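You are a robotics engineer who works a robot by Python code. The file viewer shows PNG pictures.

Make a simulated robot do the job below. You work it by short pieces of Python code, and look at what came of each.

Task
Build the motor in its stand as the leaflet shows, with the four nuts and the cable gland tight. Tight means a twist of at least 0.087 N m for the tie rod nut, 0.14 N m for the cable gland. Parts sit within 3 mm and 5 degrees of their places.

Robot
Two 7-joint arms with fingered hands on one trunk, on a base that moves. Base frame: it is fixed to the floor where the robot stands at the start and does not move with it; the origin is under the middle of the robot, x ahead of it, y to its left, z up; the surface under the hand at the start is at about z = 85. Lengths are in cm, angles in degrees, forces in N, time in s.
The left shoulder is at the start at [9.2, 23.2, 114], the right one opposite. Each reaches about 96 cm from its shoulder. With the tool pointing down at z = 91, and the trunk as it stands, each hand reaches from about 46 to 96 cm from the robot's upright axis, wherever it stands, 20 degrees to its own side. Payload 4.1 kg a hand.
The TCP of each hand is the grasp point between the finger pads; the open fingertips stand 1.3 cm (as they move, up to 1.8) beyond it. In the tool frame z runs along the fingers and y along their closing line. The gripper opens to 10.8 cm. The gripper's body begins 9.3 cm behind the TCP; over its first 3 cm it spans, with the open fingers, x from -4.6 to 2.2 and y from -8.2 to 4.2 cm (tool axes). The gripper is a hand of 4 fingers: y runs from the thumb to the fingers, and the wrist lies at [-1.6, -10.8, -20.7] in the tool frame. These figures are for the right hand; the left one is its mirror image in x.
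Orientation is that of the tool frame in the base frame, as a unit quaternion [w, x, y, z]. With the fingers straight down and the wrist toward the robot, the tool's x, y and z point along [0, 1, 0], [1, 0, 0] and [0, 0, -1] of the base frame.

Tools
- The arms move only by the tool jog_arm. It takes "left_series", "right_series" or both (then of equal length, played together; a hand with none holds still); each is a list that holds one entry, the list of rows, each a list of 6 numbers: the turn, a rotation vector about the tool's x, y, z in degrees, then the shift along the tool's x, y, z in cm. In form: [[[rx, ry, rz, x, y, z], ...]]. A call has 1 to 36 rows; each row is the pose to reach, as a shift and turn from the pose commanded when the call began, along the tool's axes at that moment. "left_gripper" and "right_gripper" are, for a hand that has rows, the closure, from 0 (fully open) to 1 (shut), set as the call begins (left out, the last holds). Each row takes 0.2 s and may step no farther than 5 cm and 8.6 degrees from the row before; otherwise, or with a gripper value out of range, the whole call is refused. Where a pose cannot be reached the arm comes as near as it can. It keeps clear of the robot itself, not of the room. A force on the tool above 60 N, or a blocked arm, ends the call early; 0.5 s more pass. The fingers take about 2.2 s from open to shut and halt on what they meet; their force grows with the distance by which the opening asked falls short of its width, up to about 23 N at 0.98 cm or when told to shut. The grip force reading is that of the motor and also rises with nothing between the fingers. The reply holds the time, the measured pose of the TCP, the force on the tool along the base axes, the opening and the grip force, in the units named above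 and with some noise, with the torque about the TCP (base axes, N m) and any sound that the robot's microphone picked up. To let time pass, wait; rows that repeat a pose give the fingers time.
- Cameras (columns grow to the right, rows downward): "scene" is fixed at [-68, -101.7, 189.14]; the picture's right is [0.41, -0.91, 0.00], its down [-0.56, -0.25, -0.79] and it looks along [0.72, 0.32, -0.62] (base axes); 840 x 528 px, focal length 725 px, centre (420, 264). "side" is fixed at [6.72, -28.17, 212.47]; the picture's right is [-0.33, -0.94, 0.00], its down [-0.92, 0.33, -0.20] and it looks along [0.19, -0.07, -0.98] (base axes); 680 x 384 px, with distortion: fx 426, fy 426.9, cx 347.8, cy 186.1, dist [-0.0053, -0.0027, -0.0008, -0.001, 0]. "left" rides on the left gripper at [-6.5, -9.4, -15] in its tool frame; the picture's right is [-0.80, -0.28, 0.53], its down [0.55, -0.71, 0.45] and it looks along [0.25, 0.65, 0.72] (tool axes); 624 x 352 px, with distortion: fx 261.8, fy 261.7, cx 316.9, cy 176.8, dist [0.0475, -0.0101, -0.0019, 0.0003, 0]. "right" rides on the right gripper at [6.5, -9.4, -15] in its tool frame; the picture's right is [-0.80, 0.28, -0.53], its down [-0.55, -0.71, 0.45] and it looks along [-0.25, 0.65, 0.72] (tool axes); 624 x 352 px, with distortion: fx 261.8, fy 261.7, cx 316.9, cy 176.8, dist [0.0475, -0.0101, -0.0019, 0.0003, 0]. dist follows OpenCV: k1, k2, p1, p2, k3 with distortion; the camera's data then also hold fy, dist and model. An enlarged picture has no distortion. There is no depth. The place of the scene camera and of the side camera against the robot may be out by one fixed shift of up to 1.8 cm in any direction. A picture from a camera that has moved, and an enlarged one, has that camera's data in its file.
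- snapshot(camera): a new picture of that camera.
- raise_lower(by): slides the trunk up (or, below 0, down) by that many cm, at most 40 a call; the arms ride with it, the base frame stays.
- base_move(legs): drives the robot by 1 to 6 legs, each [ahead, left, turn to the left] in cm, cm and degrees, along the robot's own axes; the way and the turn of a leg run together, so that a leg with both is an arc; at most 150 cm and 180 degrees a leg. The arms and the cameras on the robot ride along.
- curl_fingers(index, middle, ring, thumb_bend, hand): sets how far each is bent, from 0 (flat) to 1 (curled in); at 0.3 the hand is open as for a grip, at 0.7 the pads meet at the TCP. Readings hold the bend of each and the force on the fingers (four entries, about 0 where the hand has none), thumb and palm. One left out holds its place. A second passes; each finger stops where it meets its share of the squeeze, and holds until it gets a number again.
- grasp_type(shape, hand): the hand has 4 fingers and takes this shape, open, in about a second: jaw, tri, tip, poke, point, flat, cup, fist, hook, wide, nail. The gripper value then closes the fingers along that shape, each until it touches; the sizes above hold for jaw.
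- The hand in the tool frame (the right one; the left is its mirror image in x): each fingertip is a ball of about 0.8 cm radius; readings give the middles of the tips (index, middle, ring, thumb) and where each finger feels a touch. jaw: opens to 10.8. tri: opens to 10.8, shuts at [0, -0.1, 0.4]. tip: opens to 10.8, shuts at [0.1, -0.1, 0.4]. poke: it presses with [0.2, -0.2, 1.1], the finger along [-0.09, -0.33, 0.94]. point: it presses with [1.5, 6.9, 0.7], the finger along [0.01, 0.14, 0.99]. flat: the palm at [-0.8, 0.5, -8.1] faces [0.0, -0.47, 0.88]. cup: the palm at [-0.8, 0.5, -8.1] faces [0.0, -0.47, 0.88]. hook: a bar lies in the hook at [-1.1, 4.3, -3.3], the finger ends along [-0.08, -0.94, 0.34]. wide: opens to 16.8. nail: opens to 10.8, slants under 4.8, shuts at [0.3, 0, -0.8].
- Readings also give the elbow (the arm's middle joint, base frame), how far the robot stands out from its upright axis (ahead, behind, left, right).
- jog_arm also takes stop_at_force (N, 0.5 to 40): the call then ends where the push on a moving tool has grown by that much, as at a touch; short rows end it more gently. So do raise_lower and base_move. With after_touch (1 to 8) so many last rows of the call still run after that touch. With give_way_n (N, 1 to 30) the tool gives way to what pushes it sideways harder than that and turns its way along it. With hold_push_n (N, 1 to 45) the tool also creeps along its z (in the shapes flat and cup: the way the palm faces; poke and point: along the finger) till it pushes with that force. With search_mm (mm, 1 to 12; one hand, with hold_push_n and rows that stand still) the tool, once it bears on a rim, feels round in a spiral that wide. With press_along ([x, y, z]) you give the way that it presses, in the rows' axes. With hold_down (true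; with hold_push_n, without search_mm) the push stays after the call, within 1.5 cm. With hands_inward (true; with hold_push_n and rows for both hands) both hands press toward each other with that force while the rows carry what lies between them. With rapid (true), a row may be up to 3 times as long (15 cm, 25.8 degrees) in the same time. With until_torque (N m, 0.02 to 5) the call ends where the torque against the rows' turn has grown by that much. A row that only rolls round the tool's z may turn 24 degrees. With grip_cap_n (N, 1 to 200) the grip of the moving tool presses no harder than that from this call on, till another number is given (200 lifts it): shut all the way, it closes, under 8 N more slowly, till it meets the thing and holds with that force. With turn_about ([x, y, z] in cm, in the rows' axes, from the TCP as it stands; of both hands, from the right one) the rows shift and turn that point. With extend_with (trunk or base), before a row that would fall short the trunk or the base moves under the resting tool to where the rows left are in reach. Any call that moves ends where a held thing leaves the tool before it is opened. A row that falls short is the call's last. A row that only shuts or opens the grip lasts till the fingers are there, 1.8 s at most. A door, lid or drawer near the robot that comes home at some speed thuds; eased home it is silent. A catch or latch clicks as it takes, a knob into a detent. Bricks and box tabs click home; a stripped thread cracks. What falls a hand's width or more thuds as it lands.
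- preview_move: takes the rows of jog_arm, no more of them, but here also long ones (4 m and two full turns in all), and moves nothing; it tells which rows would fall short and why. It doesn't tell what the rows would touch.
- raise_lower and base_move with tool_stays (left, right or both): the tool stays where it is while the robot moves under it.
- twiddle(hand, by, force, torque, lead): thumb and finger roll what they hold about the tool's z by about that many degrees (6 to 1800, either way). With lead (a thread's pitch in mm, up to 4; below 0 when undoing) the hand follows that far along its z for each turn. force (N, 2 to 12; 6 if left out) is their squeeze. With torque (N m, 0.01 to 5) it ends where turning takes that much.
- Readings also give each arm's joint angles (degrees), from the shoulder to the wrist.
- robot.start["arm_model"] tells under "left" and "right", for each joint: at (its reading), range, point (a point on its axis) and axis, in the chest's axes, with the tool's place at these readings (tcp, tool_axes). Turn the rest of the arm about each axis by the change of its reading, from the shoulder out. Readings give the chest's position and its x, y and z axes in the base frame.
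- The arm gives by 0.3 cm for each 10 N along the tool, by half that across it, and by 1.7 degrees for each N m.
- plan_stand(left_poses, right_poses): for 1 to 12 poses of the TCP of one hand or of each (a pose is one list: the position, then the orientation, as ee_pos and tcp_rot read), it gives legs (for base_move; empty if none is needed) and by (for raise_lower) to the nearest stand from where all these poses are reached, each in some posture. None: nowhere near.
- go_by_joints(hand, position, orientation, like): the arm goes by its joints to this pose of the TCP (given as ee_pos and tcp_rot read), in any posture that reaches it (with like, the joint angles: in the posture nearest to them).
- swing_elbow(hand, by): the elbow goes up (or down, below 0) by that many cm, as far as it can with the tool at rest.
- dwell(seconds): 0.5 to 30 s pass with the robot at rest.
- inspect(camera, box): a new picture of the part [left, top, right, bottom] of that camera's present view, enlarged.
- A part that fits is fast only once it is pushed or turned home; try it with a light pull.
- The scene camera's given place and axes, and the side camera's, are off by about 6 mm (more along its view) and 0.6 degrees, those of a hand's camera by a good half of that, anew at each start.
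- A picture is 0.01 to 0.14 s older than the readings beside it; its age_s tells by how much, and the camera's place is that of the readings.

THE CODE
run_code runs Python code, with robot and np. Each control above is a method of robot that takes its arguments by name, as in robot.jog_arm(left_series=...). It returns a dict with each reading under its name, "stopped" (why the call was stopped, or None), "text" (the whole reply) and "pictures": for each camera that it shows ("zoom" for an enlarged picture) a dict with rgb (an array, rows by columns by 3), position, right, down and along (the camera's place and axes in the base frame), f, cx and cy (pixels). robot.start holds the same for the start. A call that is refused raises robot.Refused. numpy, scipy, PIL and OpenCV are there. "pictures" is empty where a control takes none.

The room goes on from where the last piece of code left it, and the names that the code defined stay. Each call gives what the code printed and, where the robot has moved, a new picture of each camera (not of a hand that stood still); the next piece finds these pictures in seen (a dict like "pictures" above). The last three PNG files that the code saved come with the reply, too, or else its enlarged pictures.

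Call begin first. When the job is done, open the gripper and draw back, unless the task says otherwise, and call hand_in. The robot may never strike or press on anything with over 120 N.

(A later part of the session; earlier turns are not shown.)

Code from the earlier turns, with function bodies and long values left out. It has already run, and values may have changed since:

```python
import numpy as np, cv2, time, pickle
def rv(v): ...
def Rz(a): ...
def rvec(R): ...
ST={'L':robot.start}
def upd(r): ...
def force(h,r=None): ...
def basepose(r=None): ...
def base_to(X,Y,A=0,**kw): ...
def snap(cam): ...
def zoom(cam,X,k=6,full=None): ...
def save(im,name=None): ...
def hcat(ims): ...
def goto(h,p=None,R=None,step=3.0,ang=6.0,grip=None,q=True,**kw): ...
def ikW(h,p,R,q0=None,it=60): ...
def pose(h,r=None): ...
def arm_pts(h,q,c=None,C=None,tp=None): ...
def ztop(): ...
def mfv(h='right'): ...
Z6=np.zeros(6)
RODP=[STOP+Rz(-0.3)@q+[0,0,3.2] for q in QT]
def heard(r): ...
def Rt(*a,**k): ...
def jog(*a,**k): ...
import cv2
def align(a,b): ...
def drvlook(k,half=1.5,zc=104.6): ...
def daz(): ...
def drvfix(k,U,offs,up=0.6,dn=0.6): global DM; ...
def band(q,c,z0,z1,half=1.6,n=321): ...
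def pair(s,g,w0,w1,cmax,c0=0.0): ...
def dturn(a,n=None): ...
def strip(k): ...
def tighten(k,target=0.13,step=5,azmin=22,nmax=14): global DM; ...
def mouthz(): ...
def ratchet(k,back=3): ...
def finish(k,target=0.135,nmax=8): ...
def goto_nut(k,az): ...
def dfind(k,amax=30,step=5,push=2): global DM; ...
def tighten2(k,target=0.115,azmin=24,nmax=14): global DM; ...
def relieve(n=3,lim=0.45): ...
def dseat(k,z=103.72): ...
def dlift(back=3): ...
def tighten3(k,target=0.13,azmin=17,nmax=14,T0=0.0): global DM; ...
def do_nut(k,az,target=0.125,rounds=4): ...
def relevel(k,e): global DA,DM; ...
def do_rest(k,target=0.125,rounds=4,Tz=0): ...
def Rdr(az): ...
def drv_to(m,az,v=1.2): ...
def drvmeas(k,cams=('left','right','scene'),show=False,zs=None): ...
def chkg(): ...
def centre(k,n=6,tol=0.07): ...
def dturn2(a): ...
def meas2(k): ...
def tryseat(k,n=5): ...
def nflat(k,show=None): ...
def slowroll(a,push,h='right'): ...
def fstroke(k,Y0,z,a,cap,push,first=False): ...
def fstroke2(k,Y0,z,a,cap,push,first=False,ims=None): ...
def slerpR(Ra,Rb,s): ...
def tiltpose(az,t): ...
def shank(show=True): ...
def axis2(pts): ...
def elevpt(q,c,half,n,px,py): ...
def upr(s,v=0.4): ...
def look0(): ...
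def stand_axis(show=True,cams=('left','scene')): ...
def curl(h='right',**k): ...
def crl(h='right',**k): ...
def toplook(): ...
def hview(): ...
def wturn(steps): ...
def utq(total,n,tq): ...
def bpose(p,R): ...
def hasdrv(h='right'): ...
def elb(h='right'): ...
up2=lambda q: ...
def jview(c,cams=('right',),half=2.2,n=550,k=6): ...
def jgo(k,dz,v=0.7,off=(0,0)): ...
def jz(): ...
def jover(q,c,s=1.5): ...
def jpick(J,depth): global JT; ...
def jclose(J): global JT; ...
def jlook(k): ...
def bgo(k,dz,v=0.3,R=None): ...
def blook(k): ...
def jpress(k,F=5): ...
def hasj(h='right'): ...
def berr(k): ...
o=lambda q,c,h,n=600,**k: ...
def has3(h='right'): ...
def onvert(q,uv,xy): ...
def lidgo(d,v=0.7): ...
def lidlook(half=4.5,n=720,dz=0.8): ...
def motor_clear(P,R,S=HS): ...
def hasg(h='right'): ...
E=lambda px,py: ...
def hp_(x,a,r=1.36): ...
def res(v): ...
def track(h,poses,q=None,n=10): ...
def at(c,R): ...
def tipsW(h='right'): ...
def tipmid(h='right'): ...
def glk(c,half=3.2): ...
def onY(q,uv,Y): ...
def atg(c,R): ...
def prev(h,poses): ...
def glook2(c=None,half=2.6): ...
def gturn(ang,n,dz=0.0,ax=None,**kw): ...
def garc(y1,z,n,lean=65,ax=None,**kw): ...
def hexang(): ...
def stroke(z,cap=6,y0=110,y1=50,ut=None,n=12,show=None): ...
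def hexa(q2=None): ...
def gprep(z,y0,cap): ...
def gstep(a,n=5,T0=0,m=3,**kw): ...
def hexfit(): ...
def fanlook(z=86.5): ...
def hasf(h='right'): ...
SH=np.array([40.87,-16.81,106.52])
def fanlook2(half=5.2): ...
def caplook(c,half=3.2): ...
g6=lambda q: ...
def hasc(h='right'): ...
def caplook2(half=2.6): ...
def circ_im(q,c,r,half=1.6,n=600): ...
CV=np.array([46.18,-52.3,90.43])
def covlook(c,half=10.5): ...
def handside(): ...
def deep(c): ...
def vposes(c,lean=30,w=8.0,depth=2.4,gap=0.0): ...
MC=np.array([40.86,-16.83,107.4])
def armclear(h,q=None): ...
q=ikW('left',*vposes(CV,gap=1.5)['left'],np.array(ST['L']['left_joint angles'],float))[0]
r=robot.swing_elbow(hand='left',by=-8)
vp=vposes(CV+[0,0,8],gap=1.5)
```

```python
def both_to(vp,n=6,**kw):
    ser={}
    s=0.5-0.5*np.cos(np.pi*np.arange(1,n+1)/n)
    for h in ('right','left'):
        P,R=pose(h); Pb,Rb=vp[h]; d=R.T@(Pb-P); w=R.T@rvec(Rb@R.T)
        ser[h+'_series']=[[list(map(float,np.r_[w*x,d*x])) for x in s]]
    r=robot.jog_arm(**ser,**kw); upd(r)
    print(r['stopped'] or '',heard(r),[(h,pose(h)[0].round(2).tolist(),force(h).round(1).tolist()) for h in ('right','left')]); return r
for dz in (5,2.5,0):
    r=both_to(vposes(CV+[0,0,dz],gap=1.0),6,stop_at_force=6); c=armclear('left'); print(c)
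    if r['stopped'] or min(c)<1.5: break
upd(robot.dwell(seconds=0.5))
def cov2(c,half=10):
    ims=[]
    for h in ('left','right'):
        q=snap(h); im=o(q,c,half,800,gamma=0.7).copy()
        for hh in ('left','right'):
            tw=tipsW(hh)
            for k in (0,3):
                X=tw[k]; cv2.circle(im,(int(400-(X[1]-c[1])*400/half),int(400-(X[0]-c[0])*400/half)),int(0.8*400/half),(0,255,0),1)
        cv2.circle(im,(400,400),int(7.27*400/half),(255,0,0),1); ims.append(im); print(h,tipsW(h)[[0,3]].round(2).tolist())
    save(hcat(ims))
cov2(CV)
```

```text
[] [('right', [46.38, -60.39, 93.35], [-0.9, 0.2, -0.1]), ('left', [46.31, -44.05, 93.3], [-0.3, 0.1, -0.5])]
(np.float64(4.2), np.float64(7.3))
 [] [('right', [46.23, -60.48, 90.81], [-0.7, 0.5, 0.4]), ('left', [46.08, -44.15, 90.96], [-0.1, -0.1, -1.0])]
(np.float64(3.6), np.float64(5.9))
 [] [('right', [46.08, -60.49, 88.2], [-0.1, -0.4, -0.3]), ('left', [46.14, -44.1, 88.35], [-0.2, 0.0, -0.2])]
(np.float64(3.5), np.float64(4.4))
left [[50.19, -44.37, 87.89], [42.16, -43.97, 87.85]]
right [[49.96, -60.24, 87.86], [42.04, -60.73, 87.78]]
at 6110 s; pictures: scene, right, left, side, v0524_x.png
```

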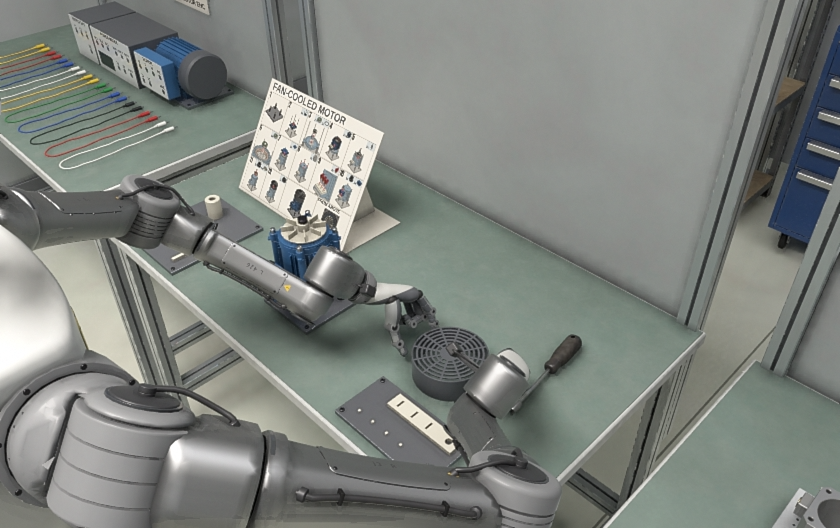

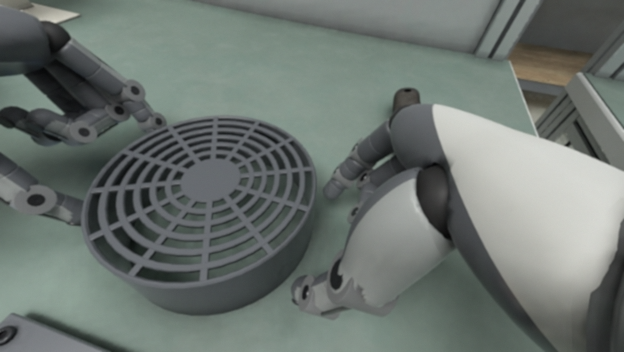

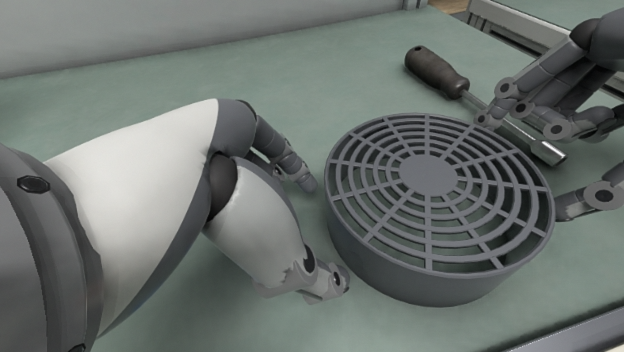

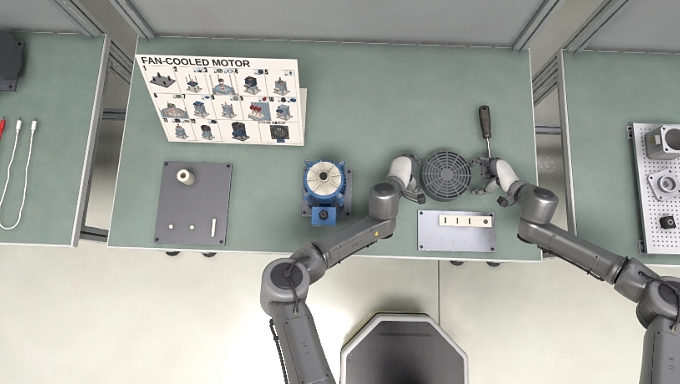

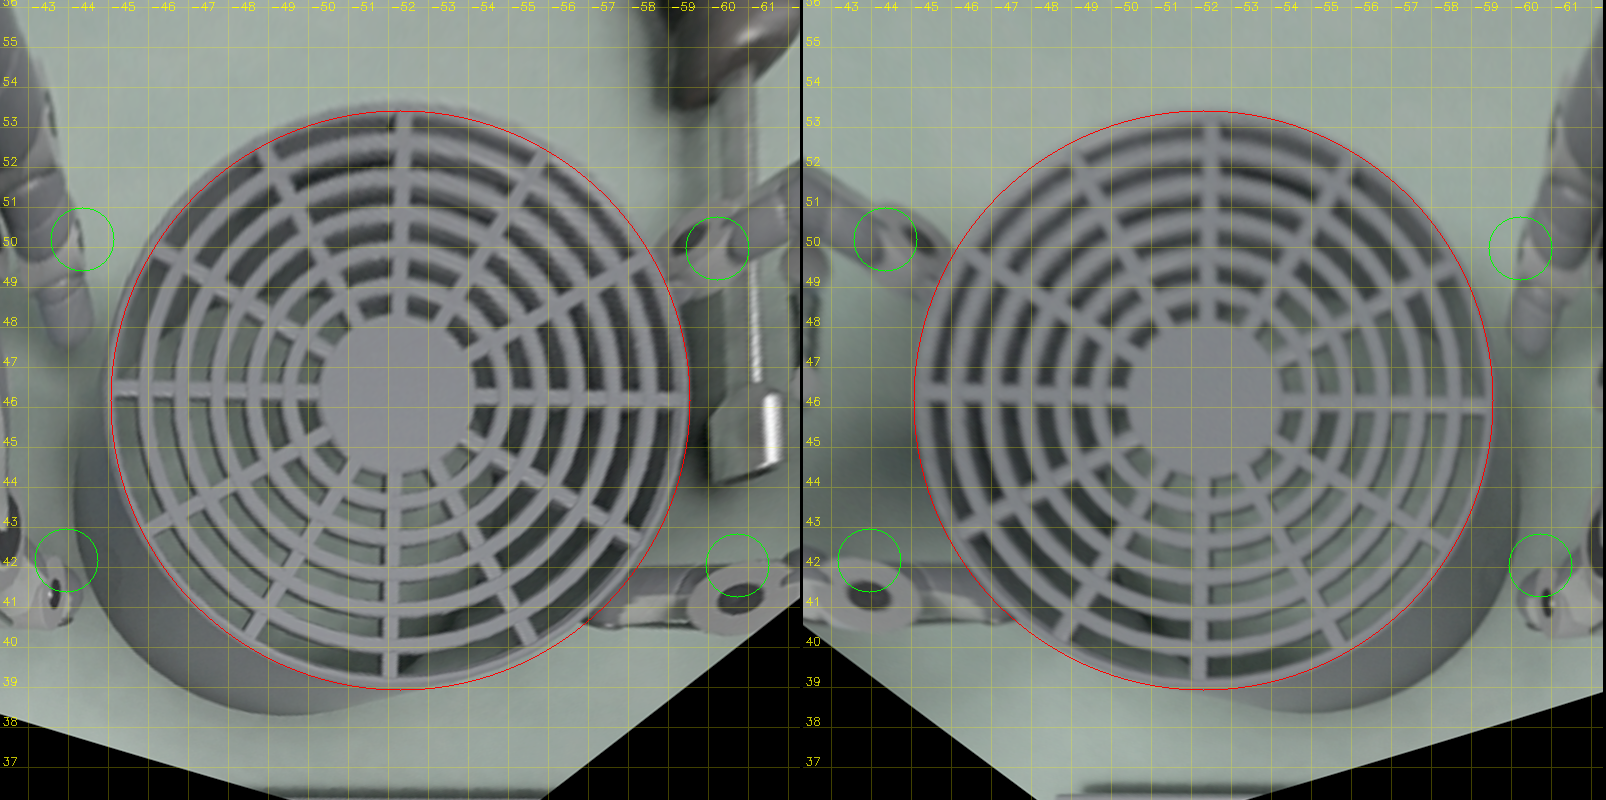

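```python
def vfit(h,c,z,gap):
    P,R=pose(h); t=tipsW(h); d=t[0]-t[3]; a=np.degrees(np.arctan2(d[1],d[0])); Rn=Rz(-a)@R
    m=R.T@((t[0]+t[3])/2-P); w=np.linalg.norm(d); sg=1 if h=='left' else -1
    rr=np.sqrt(8.07**2-(w/2)**2)+gap
    return (np.array([c[0],c[1]+sg*rr,z])-Rn@m,Rn)
vp={'left':vfit('left',[46.33,-52.2],88.0,0.2),'right':vfit('right',[46.2,-52.33],88.0,0.2)}
both_to(vp,6,stop_at_force=5); upd(robot.dwell(seconds=0.5))
for h in ('left','right'): print(tipsW(h)[[0,3]].round(2).tolist(),ST['L'][h+'_finger forces'])
r=robot.jog_arm(left_series=[[[0]*6]*10],right_series=[[[0]*6]*10],hold_push_n=6,hands_inward=True); upd(r); print(r['text'][:1500])
for h in ('left','right'): print(tipsW(h)[[0,3]].round(2).tolist(),ST['L'][h+'_finger forces'],force(h).round(1))
```

```text
[] [('right', [46.08, -59.55, 88.58], [-0.5, -0.2, 0.2]), ('left', [46.29, -45.0, 88.52], [0.4, -0.3, -0.7])]
[[50.33, -45.07, 88.03], [42.29, -45.07, 88.03]] [0.1, 0.0, 0.1, 0.0, 0.1, 0.0]
[[49.96, -59.5, 88.21], [42.02, -59.52, 88.19]] [0.1, 0.0, 0.1, 0.1, 0.1, 0.0]
clock: 6114.6
left_ee_pos: [27.0, -58.96, 88.51]
left_tcp_rot: [0.15, 0.783, 0.567, -0.208]
left_wrist_force: [1.1, 5.2, -0.7]
left_mean force: [1.22, 4.51, 0.3]
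left_torque: [0.04, 0.0, -0.03]
left_gripper_width: 6.52
left_grip_force: 2.8
left_shape: tip
left_bend: [0.47, 0.97, 0.99, 0.44]
left_finger forces: [2.6, 0.0, 0.0, 0.0, 4.3, 0.0]
left_fingertips: [[-0.04, 3.86, 0.47], [0.92, -0.38, -5.78], [2.7, -0.64, -6.61], [0.36, -3.93, 0.21]]
left_touch: [[-0.39, 3.52, 0.62], -, -, [-0.02, -3.65, 0.54]]
left_joint angles: [53.3, 33.3, -84.1, 77.3, 18.3, -28.9, 107.5]
left_elbow: [7.99, -15.22, 118.24]
right_ee_pos: [22.05, -71.74, 88.64]
right_tcp_rot: [-0.141, 0.812, 0.525, 0.213]
right_wrist_force: [-1.7, -5.7, 0.8]
right_mean force: [-1.57, -4.43, -0.07]
right_torque: [-0.05, -0.01, 0.02]
right_gripper_width: 6.62
right_grip_force: 3.3
right_shape: tip
right_bend: [0.47, 0.98, 0.99, 0.43]
right_finger forces: [3.2, 0.0, 0.0, 0.0, 3.6, 0.0]
right_fingertips: [[0.03, 3.87, 0.43], [-0.96, -0.45, -5.75], [-2.69, -0.64, -6.51], [-0.42, -4.12, 0.27]]
right_touch: [[0.37, 3.6, 0.63], -, -, [0.11, -3.93, 0.62]]
right_joint angles: [50.4, 40.9, -81.9, 80.7, 19.9, -25.7, 104.0]
right_elbow: [-22.45, -89.11, 118.89]
left joints allow a turn about the tool's z of: [80.0, -100.0]
right joints allow a turn about the tool's z of: [120.0, -80.0]
trunk travel left (down, up): [-86.8, 7.2]
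robot x, y, heading: [-41.8, -36.31, -20.6]
stands out: [78.5, 28.9, 45.2, 50.1]
chest position: [-41.4
[[50.2, -45.45, 88.12], [42.4, -45.35, 88.15]] [2.6, 0.0, 0.0, 0.0, 4.3, 0.0] [-0.8  5.2 -0.7]
[[50.17, -59.05, 88.26], [42.17, -59.08, 88.22]] [3.2, 0.0, 0.0, 0.0, 3.6, 0.0] [ 0.5 -5.9  0.8]
at 6115 s; pictures: scene, right, left, side
```

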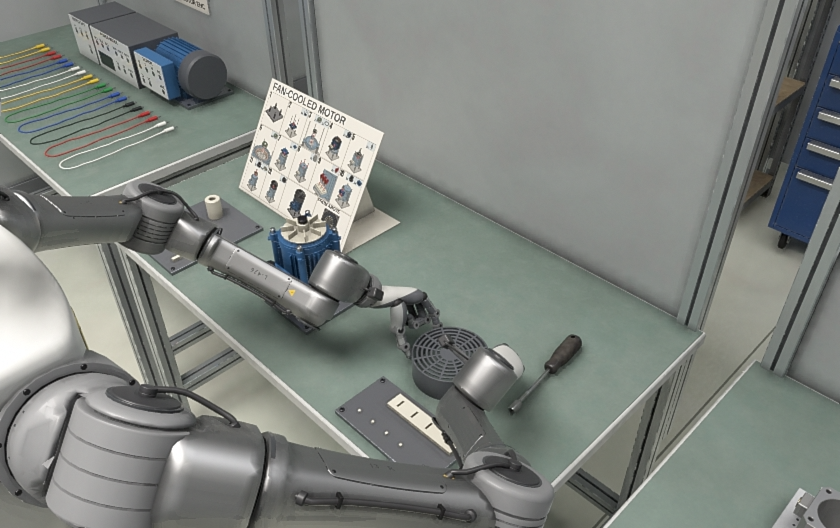

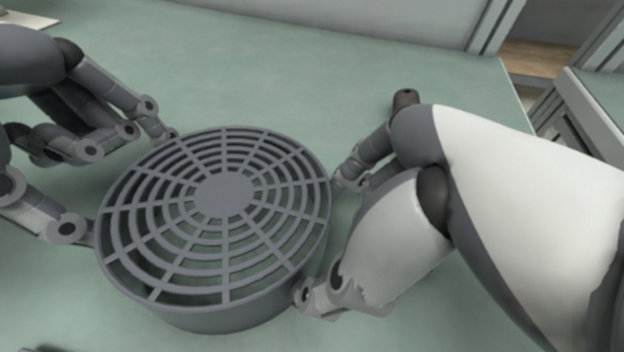

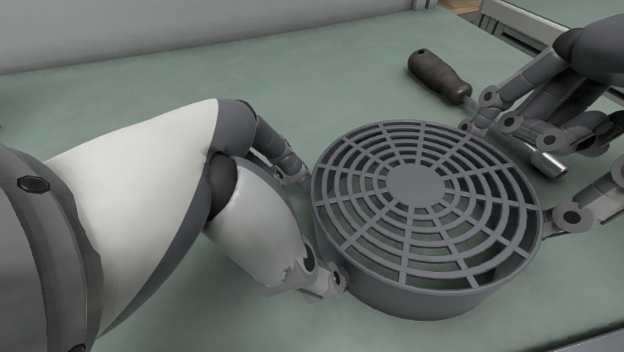

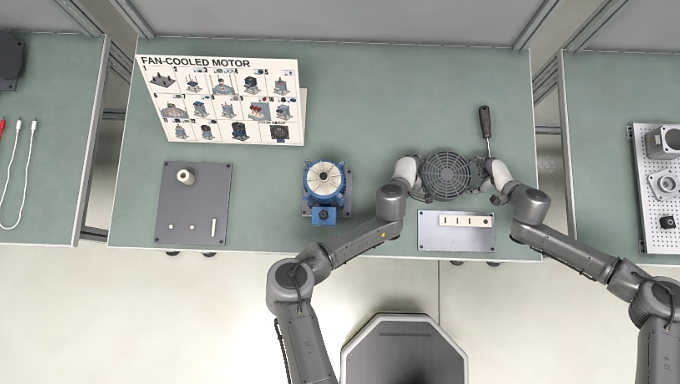

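```python
def both(d,n=8,w=(0,0,0),push=7,hold=1,**kw):
    d=np.array(d,float); w=np.array(w,float); ser={}
    s=np.r_[0.5-0.5*np.cos(np.pi*np.arange(1,n+1)/n),np.ones(hold)]
    C=(pose('left')[0]+pose('right')[0])/2
    for h in ('right','left'):
        P,R=pose(h)
        ser[h+'_series']=[[list(map(float,np.r_[R.T@(w*x),R.T@(d*x+(rv(w*x)-np.eye(3))@(P-C))])) for x in s]]
    if push: kw.update(hold_push_n=push,hands_inward=True)
    r=robot.jog_arm(**ser,**kw); upd(r)
    tl,tr=tipsW('left'),tipsW('right'); c=(tl[0]+tl[3]+tr[0]+tr[3])/4
    print(r['stopped'] or '',heard(r),'c',c.round(2),'z',np.round([tl[0,2],tl[3,2],tr[0,2],tr[3,2]],2),'F',force('left').round(1),force('right').round(1),'ff',[r[h+'_finger forces'][k] for h in ('left','right') for k in (0,4)])
    return r
def held2(): return min(ST['L'][h+'_finger forces'][k] for h in ('left','right') for k in (0,4))>0.8
qa=snap('right')
r=both([0,0,1.5],8)
upd(robot.dwell(seconds=4)); print([ST['L'][h+'_finger forces'] for h in ('left','right')],mfv('left'),mfv('right'))
qb=snap('right'); save(hcat([qa['rgb'],qb['rgb'],((qa['rgb'].astype(int)+qb['rgb'])//2).astype(np.uint8)]))
```

```text
[] c [ 46.22 -52.22  89.55] z [89.63 89.55 89.54 89.48] F [ 0.5  6.6 -1. ] [ 0.2 -7.7 -1.6] ff [2.1, 4.2, 3.8, 4.0]
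[[2.0, 0.0, 0.0, 0.0, 4.2, 0.0], [3.7, 0.0, 0.1, 0.2, 4.1, 0.0]] [-0.348  6.432 -0.56 ] [ 0.421 -6.511 -0.57 ]
at 6121 s; pictures: scene, right, left, side, v0525_x.png
```

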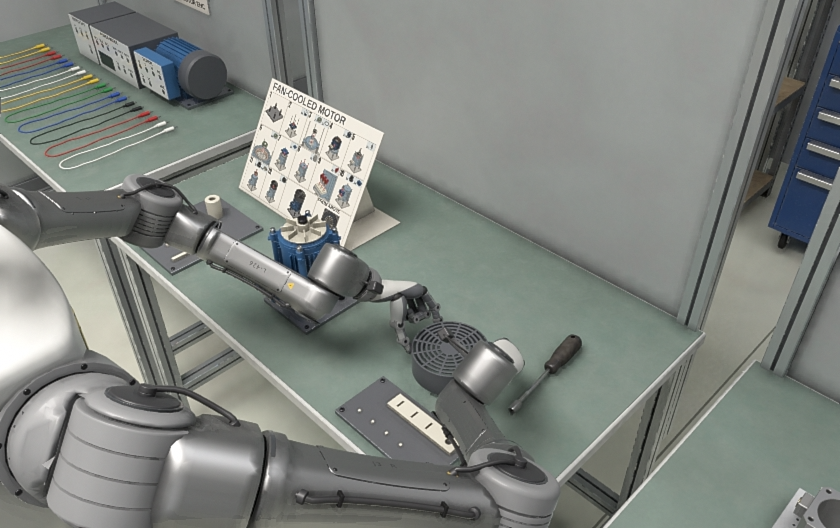

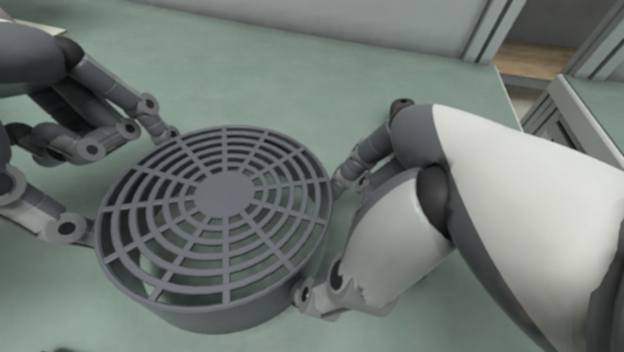

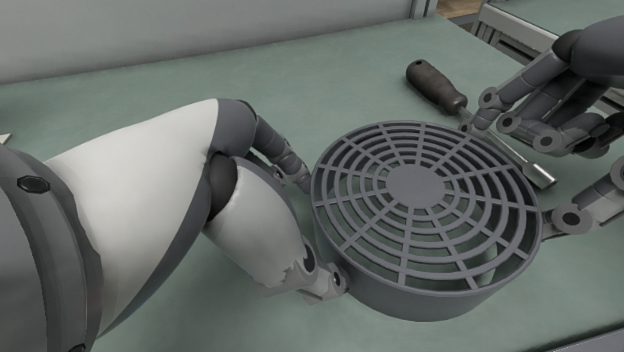

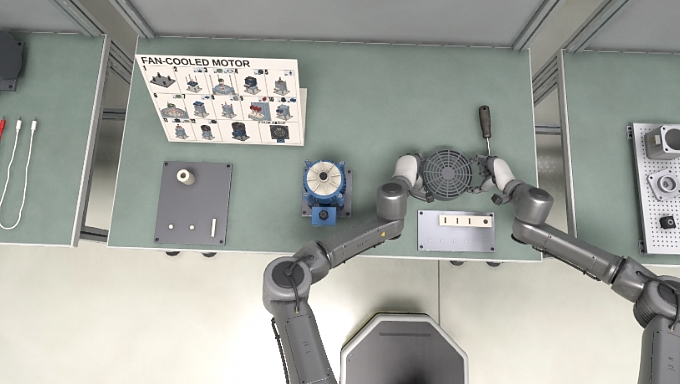

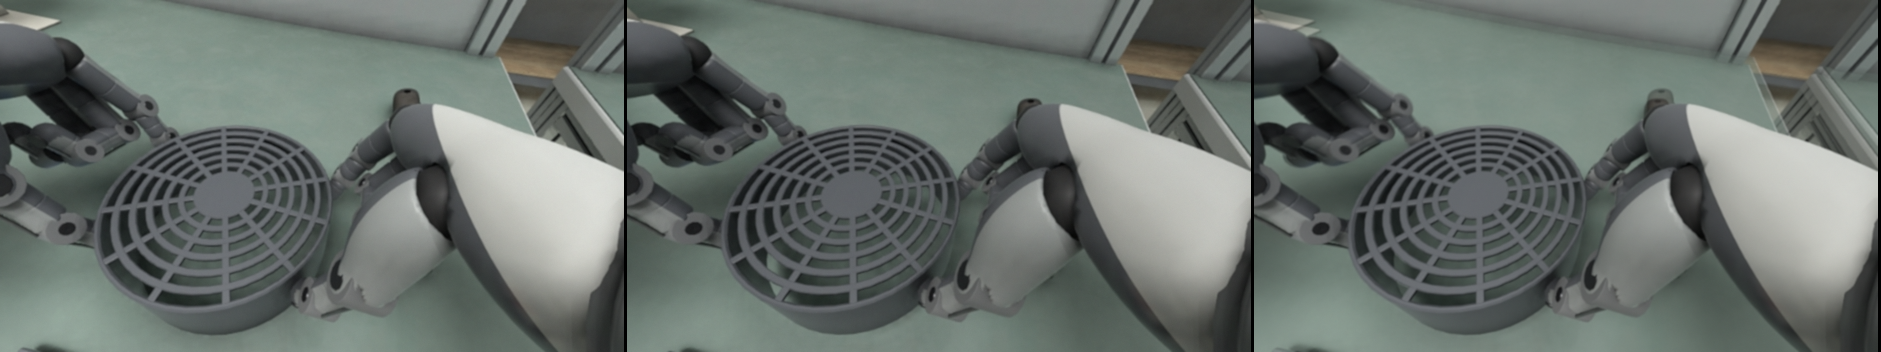

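```python
for dz in (8,8,7):
    r=both([0,0,dz],16,push=8)
    if not held2() or r['stopped']: raise RuntimeError('check')
print(armclear('left'),[ST['L'][h+'_joint angles'] for h in ('left','right')])
r=robot.base_move(legs=[[-2,20,0]]); upd(r); print(r['stopped'],heard(r),basepose(),held2(),[r[h+'_finger forces'] for h in ('left','right')])
```

```text
[] c [ 46.3  -52.22  97.62] z [97.54 97.49 97.76 97.7 ] F [-0.6  8.5 -0.9] [ 1.3 -7.1 -1.4] ff [1.9, 5.6, 4.7, 4.2]
 [] c [ 46.19 -52.25 105.6 ] z [105.6  105.53 105.67 105.62] F [ 0.2  7.3 -1. ] [ 0.2 -7.1 -0.2] ff [2.4, 4.9, 4.3, 4.5]
 [] c [ 46.2  -52.26 112.7 ] z [112.65 112.58 112.82 112.76] F [-0.3  7.9 -0.7] [ 0.9 -7.8 -1.1] ff [2.6, 5.7, 4.9, 4.2]
(np.float64(18.2), np.float64(24.5)) [[72.3, 48.3, -78.8, 104.1, 42.9, -47.4, 101.6], [70.4, 57.2, -78.9, 107.3, 45.0, -43.3, 98.6]]
None [] [-28.237 -29.016   0.4  ] True [[3.0, 0.0, 0.0, 0.0, 5.4, 0.1], [4.5, 0.0, 0.0, 0.1, 4.8, 0.0]]
at 6134 s; pictures: scene, right, left, side
```

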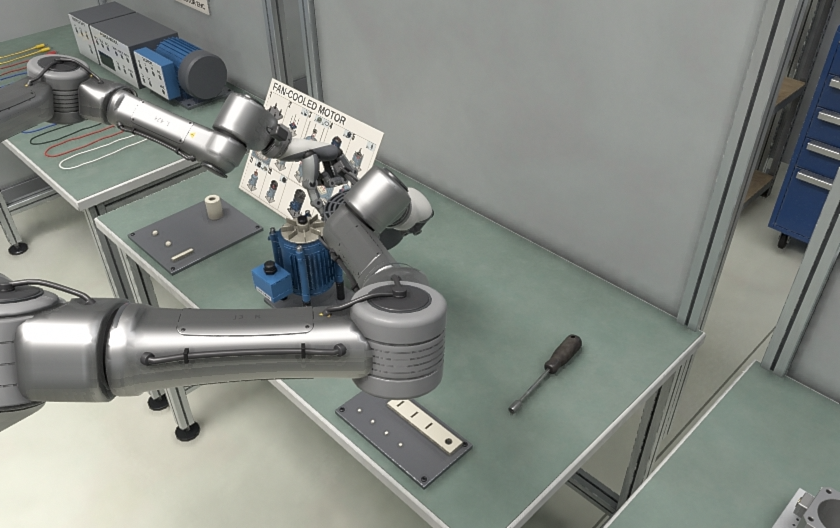

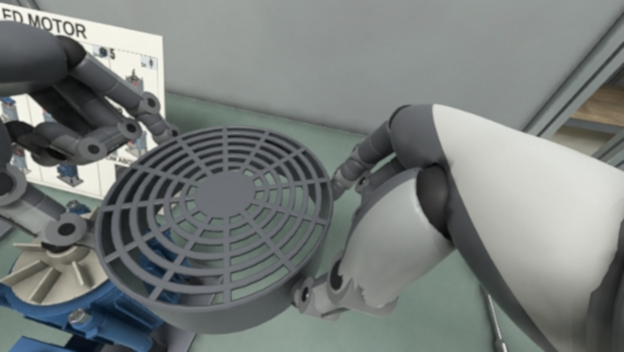

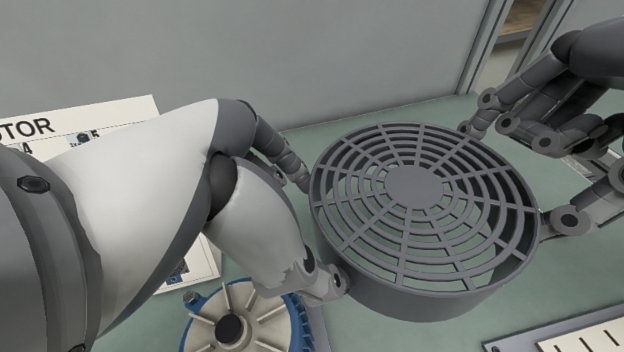

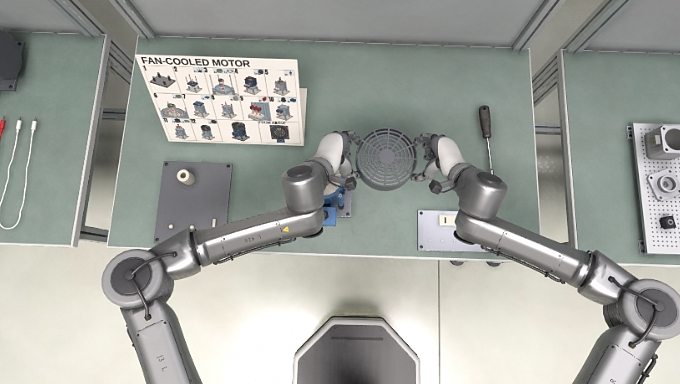

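```python
def cc():
    tl,tr=tipsW('left'),tipsW('right'); return (tl[0]+tl[3]+tr[0]+tr[3])/4
d=MC-cc(); print(d)
r=robot.base_move(legs=[[float(d[0]),float(d[1]),0]]); upd(r); print(r['stopped'],heard(r),basepose(),held2(),cc())
upd(robot.dwell(seconds=0.5))
def covfit(q,t0,R0=None,verbose=True):
    # fit the grille's rings and the rims to image edges
    return None
zt=cc()[2]+2.25
qs=zoom('side',np.r_[MC[:2],110],6)
def ring(im,c,cen,r,half,col):
    n=im.shape[0]; cv2.circle(im,(int(round((n/2-(cen[1]-c[1])*n/2/half)*16)),int(round((n/2-(cen[0]-c[0])*n/2/half)*16))),int(r*n/2/half*16),col,1,cv2.LINE_AA,4)
c=np.r_[MC[:2],zt]; a=o(qs,c,9,900,gamma=0.7).copy(); ring(a,c,c,7.27,9,(255,0,0))
c=np.r_[MC[:2],104.5]; b=o(qs,c,9,900,gamma=0.7).copy()
for k in range(4): ring(b,c,RODP[k],0.55,9,(0,255,0))
save(hcat([a,b]))
```

```text
[-3.232 15.477 -5.169]
None [] [-31.507 -13.69    0.4  ] True [ 40.969 -17.406 112.509]
at 6136 s; pictures: scene, right, left, side, v0526_x.png
```

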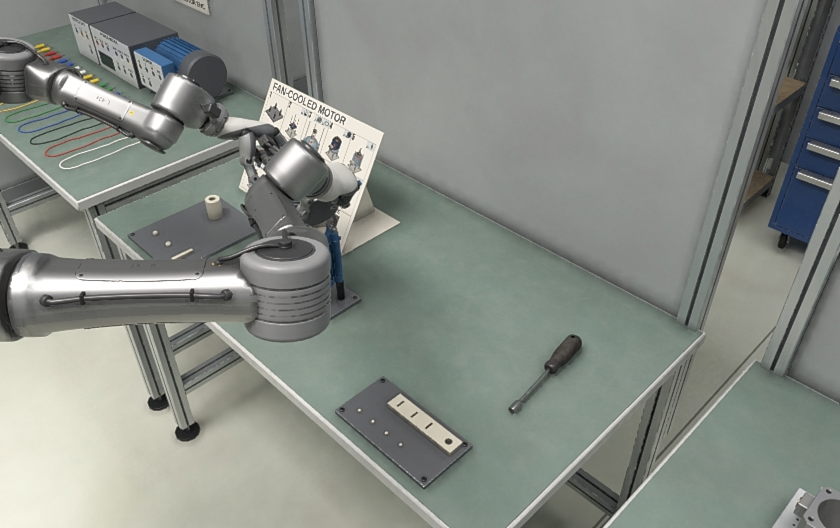

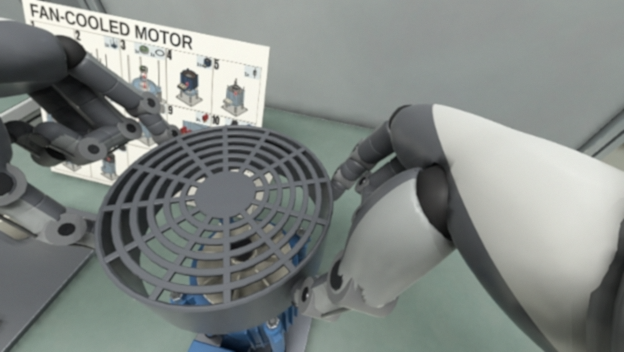

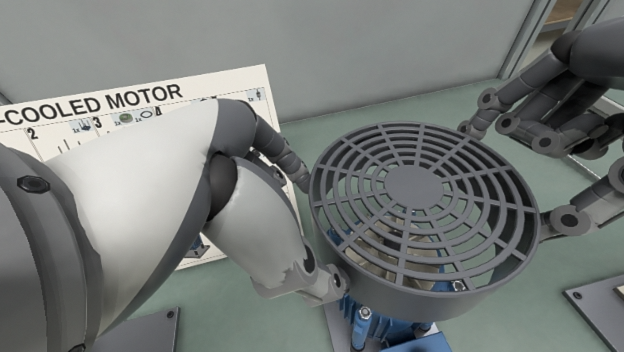

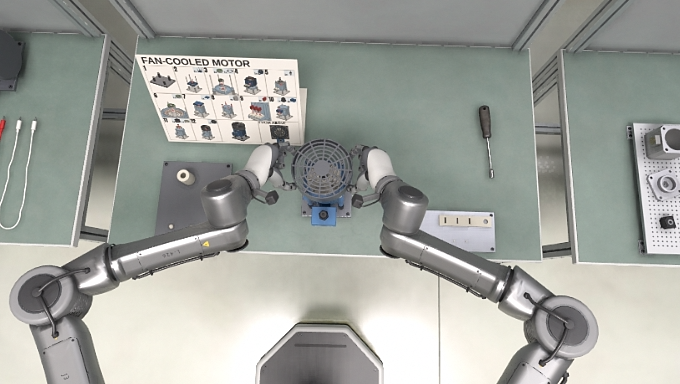

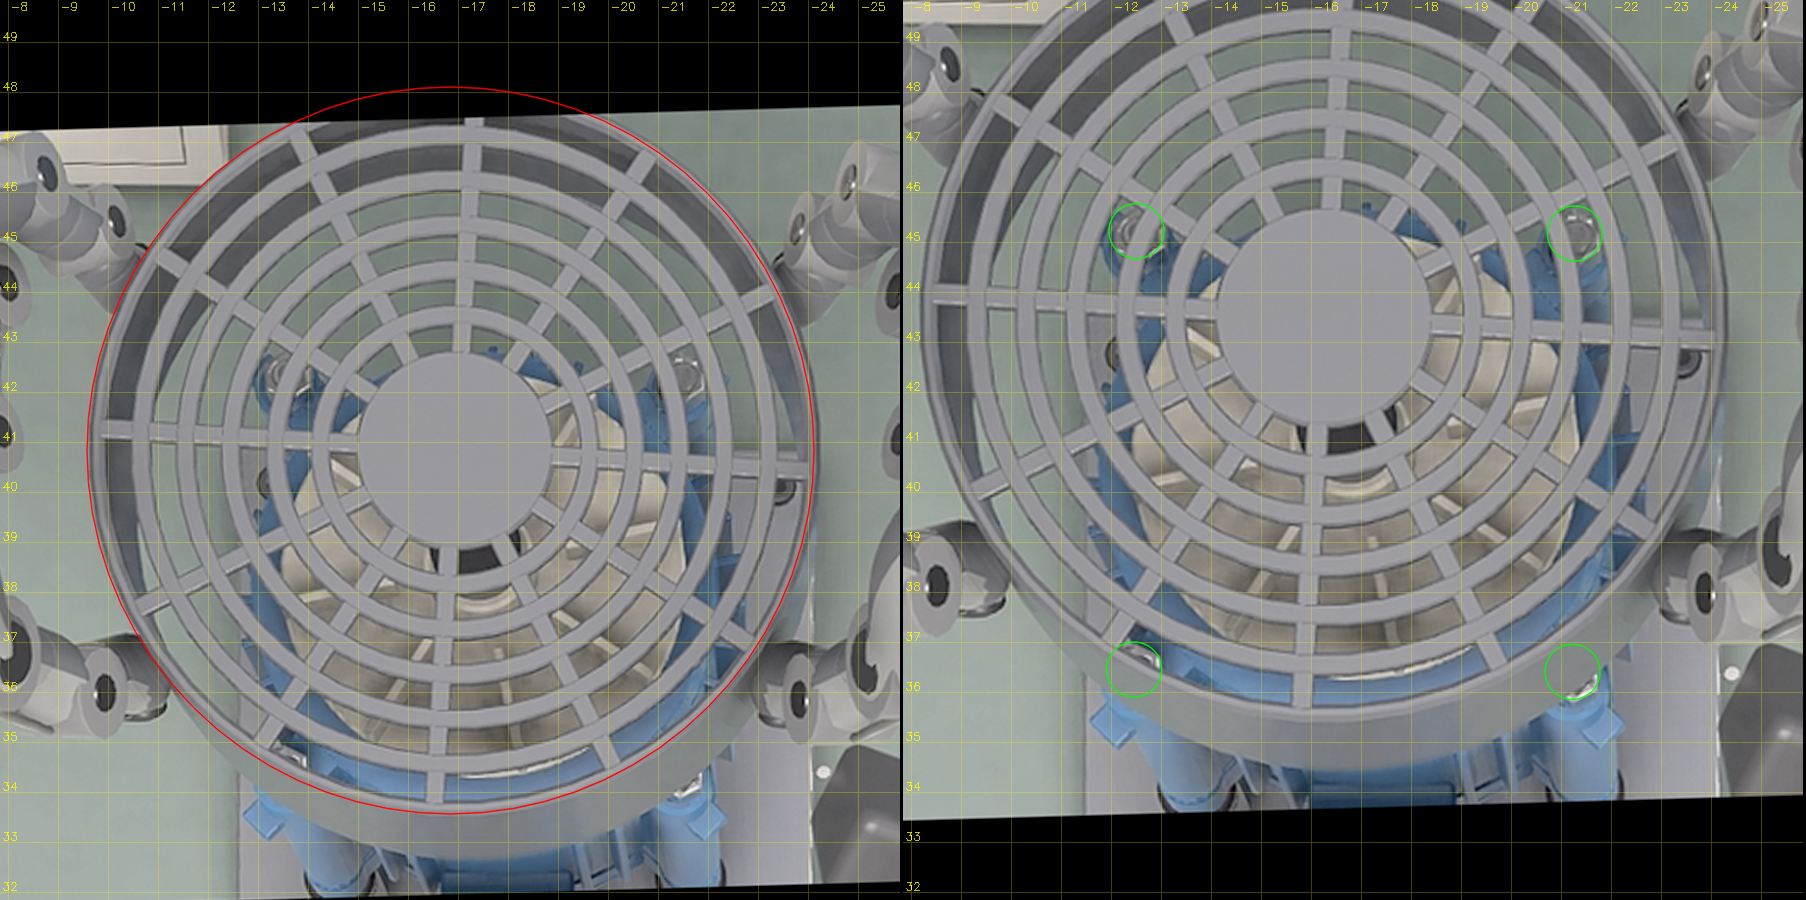

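```python
print(cc(),basepose())
r=both([0,0.05,-4.1],14,w=(0,0,2.8),push=8); upd(robot.dwell(seconds=0.6)); print(cc())
def covtop(zt=None):
    zt=cc()[2]+2.25 if zt is None else zt
    qs=zoom('side',np.r_[MC[:2],107],4.5)
    c=np.r_[MC[:2],zt]; a=o(qs,c,9,900,gamma=0.7).copy(); ring(a,c,c,7.27,9,(255,0,0)); ring(a,c,c,1.95,9,(255,0,0))
    c=np.r_[MC[:2],zt-5.28]; b=o(qs,c,9,900,gamma=0.7).copy(); ring(b,c,c,7.27,9,(255,0,0)); ring(b,c,c,7.05,9,(255,0,0))
    save(hcat([a,b])); ims=[]
    for h in ('left','right'):
        q=snap(h); c=np.r_[MC[:2],zt]; a=o(q,c,9,900,gamma=0.7).copy(); ring(a,c,c,7.27,9,(255,0,0)); ring(a,c,c,1.95,9,(255,0,0)); ims.append(a)
    save(hcat(ims))
covtop()
```

```text
[ 40.97  -17.085 112.594] [-31.514 -13.672   0.4  ]
 [] c [ 40.92 -17.03 108.56] z [108.53 108.46 108.68 108.56] F [-0.6  8.1 -1.1] [ 0.9 -8.1 -1.6] ff [3.6, 5.7, 5.0, 4.5]
[ 40.932 -17.029 108.541]
at 6140 s; pictures: scene, right, left, side, v0527_x.png, v0528_x.png
```

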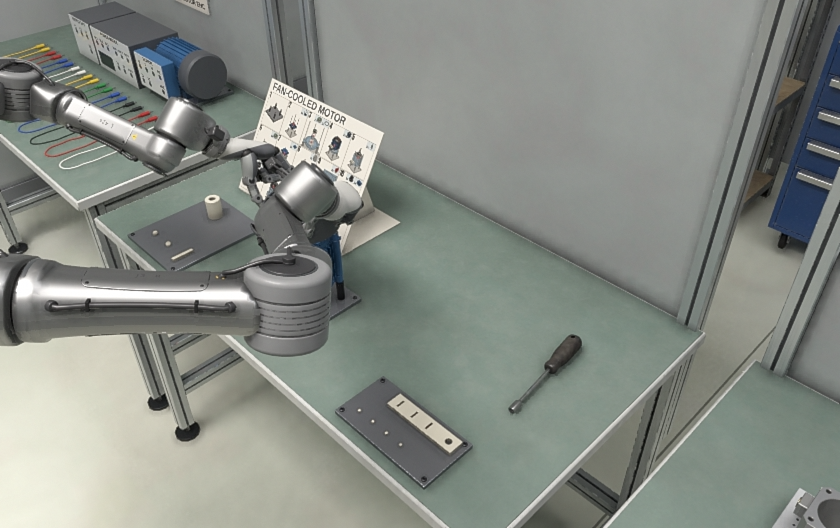

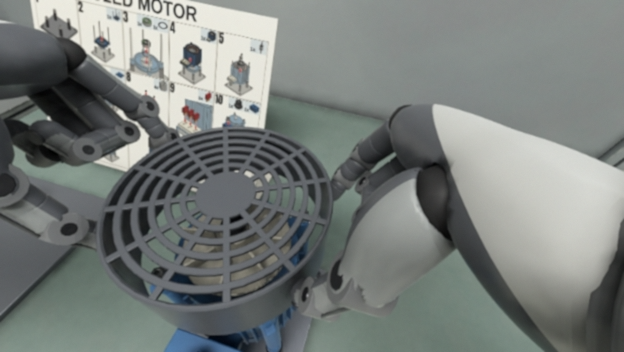

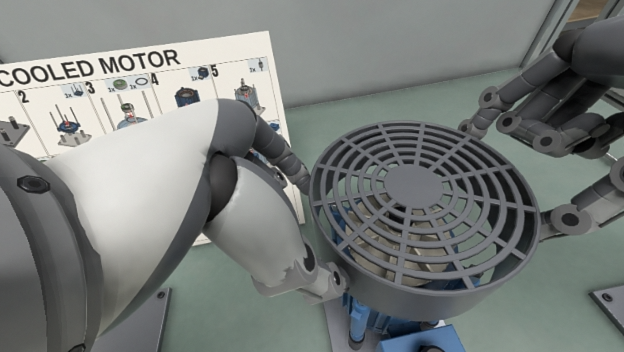

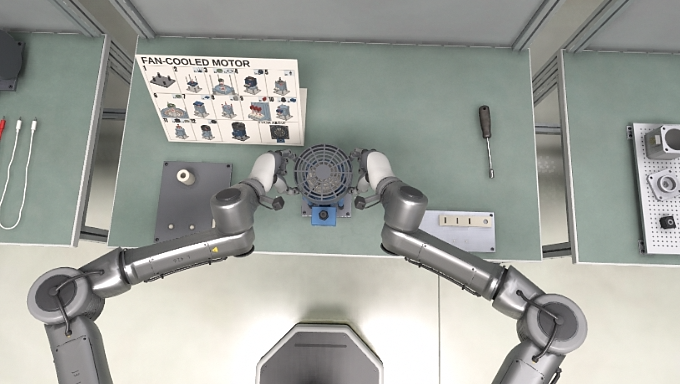

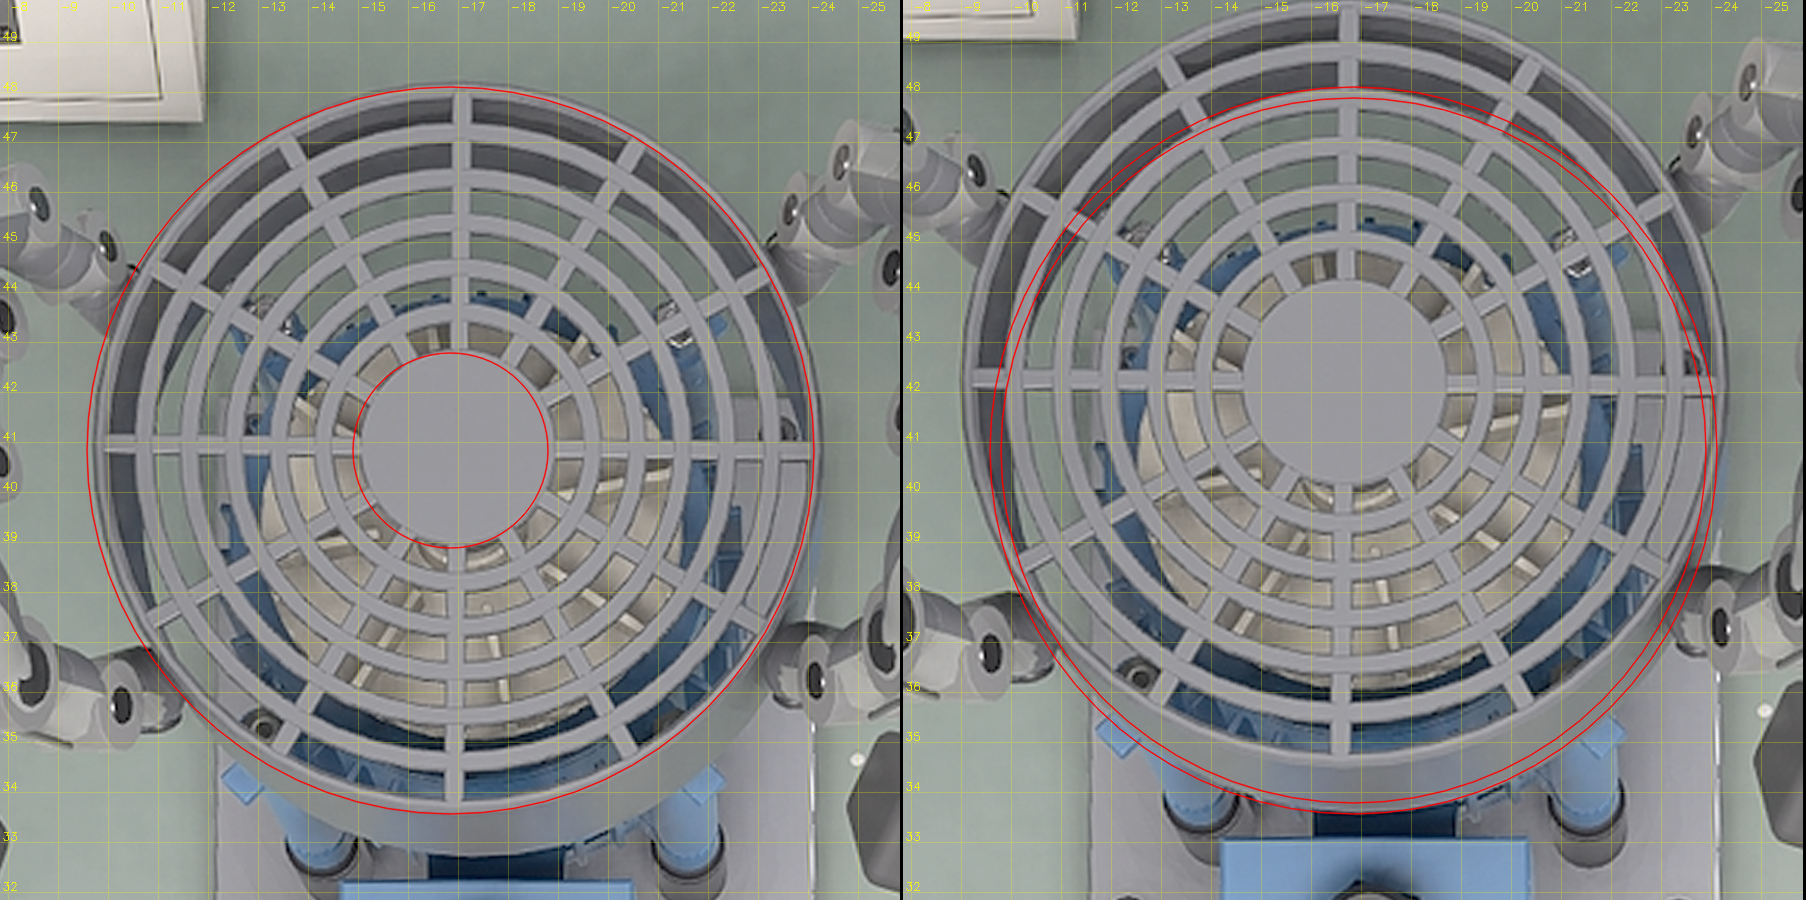

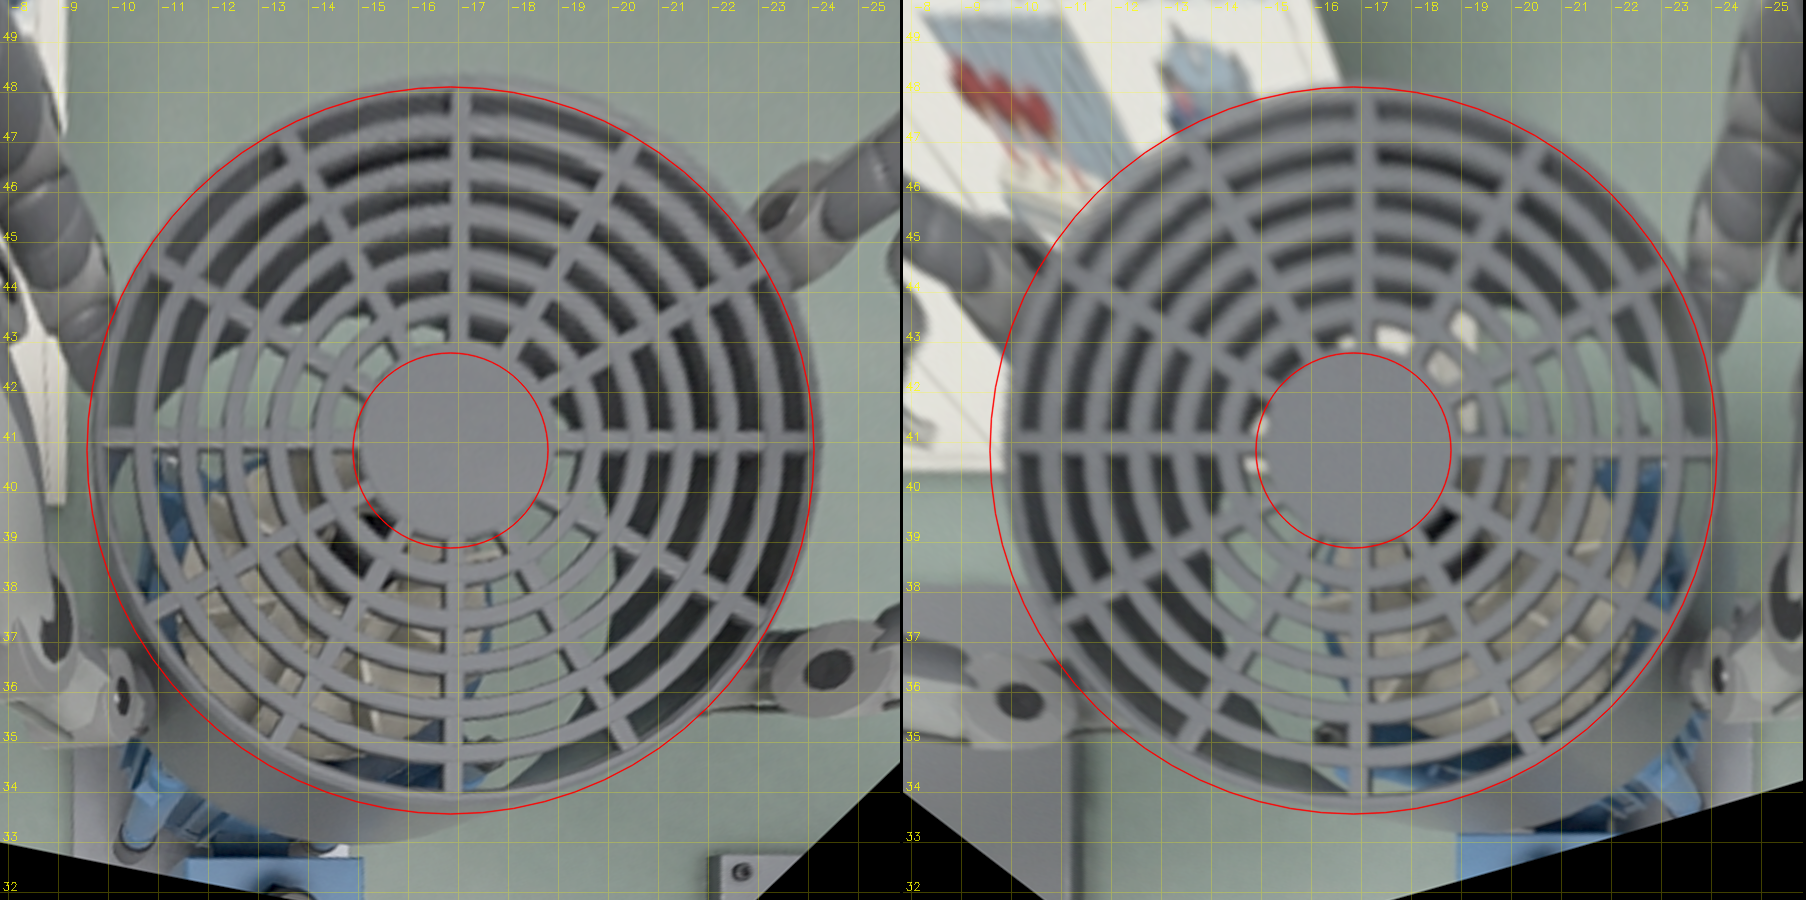

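```python
def fsum(t=0.6):
    upd(robot.dwell(seconds=t)); return mfv('left')+mfv('right')
r=both([-0.08,0.17,-0.5],6,push=7); FS0=fsum(1.5); print(cc(),FS0)
for i in range(4):
    r=both([0,0,-0.33],4,push=7); F=fsum()-FS0; print('   rim z',round(cc()[2]-3.05,2),F.round(1))
    if F[2]>0.9: break
covtop()
```

```text
[] c [ 40.85 -16.86 107.98] z [107.97 107.91 108.08 107.96] F [-1.4  7.3 -1.2] [ 0.5 -7.5  0.1] ff [3.0, 5.1, 4.1, 4.0]
[ 40.837 -16.851 107.986] [ 0.111  0.214 -0.96 ]
 [] c [ 40.86 -16.93 107.65] z [107.63 107.57 107.77 107.63] F [ 0.3  7.4 -1.1] [ 0.2 -8.3 -0.5] ff [3.4, 5.3, 4.0, 4.5]
   rim z 104.6 [ 0.2 -0.6 -0.4]
 [] c [ 40.84 -16.89 107.36] z [107.27 107.21 107.55 107.41] F [-0.5  7.  -0.6] [ 0.8 -6.6  0.8] ff [3.4, 4.8, 3.6, 4.2]
   rim z 104.31 [-0.3 -0.6 -0.4]
 [] c [ 40.84 -16.89 107.  ] z [107.   106.94 107.09 106.97] F [ 0.5  7.1 -0.9] [ 1.4 -7.  -0.6] ff [3.3, 5.5, 4.1, 4.3]
   rim z 103.94 [-0.1  0.2  0.3]
 [] c [ 40.79 -16.9  106.8 ] z [106.71 106.63 106.98 106.86] F [-1.3  7.9  0. ] [ 0.8 -7.  -1.1] ff [3.3, 5.5, 4.3, 4.2]
   rim z 103.73 [-0.4 -0.3  0.2]
at 6150 s; pictures: scene, right, left, side, v0529_x.png, v0530_x.png
```

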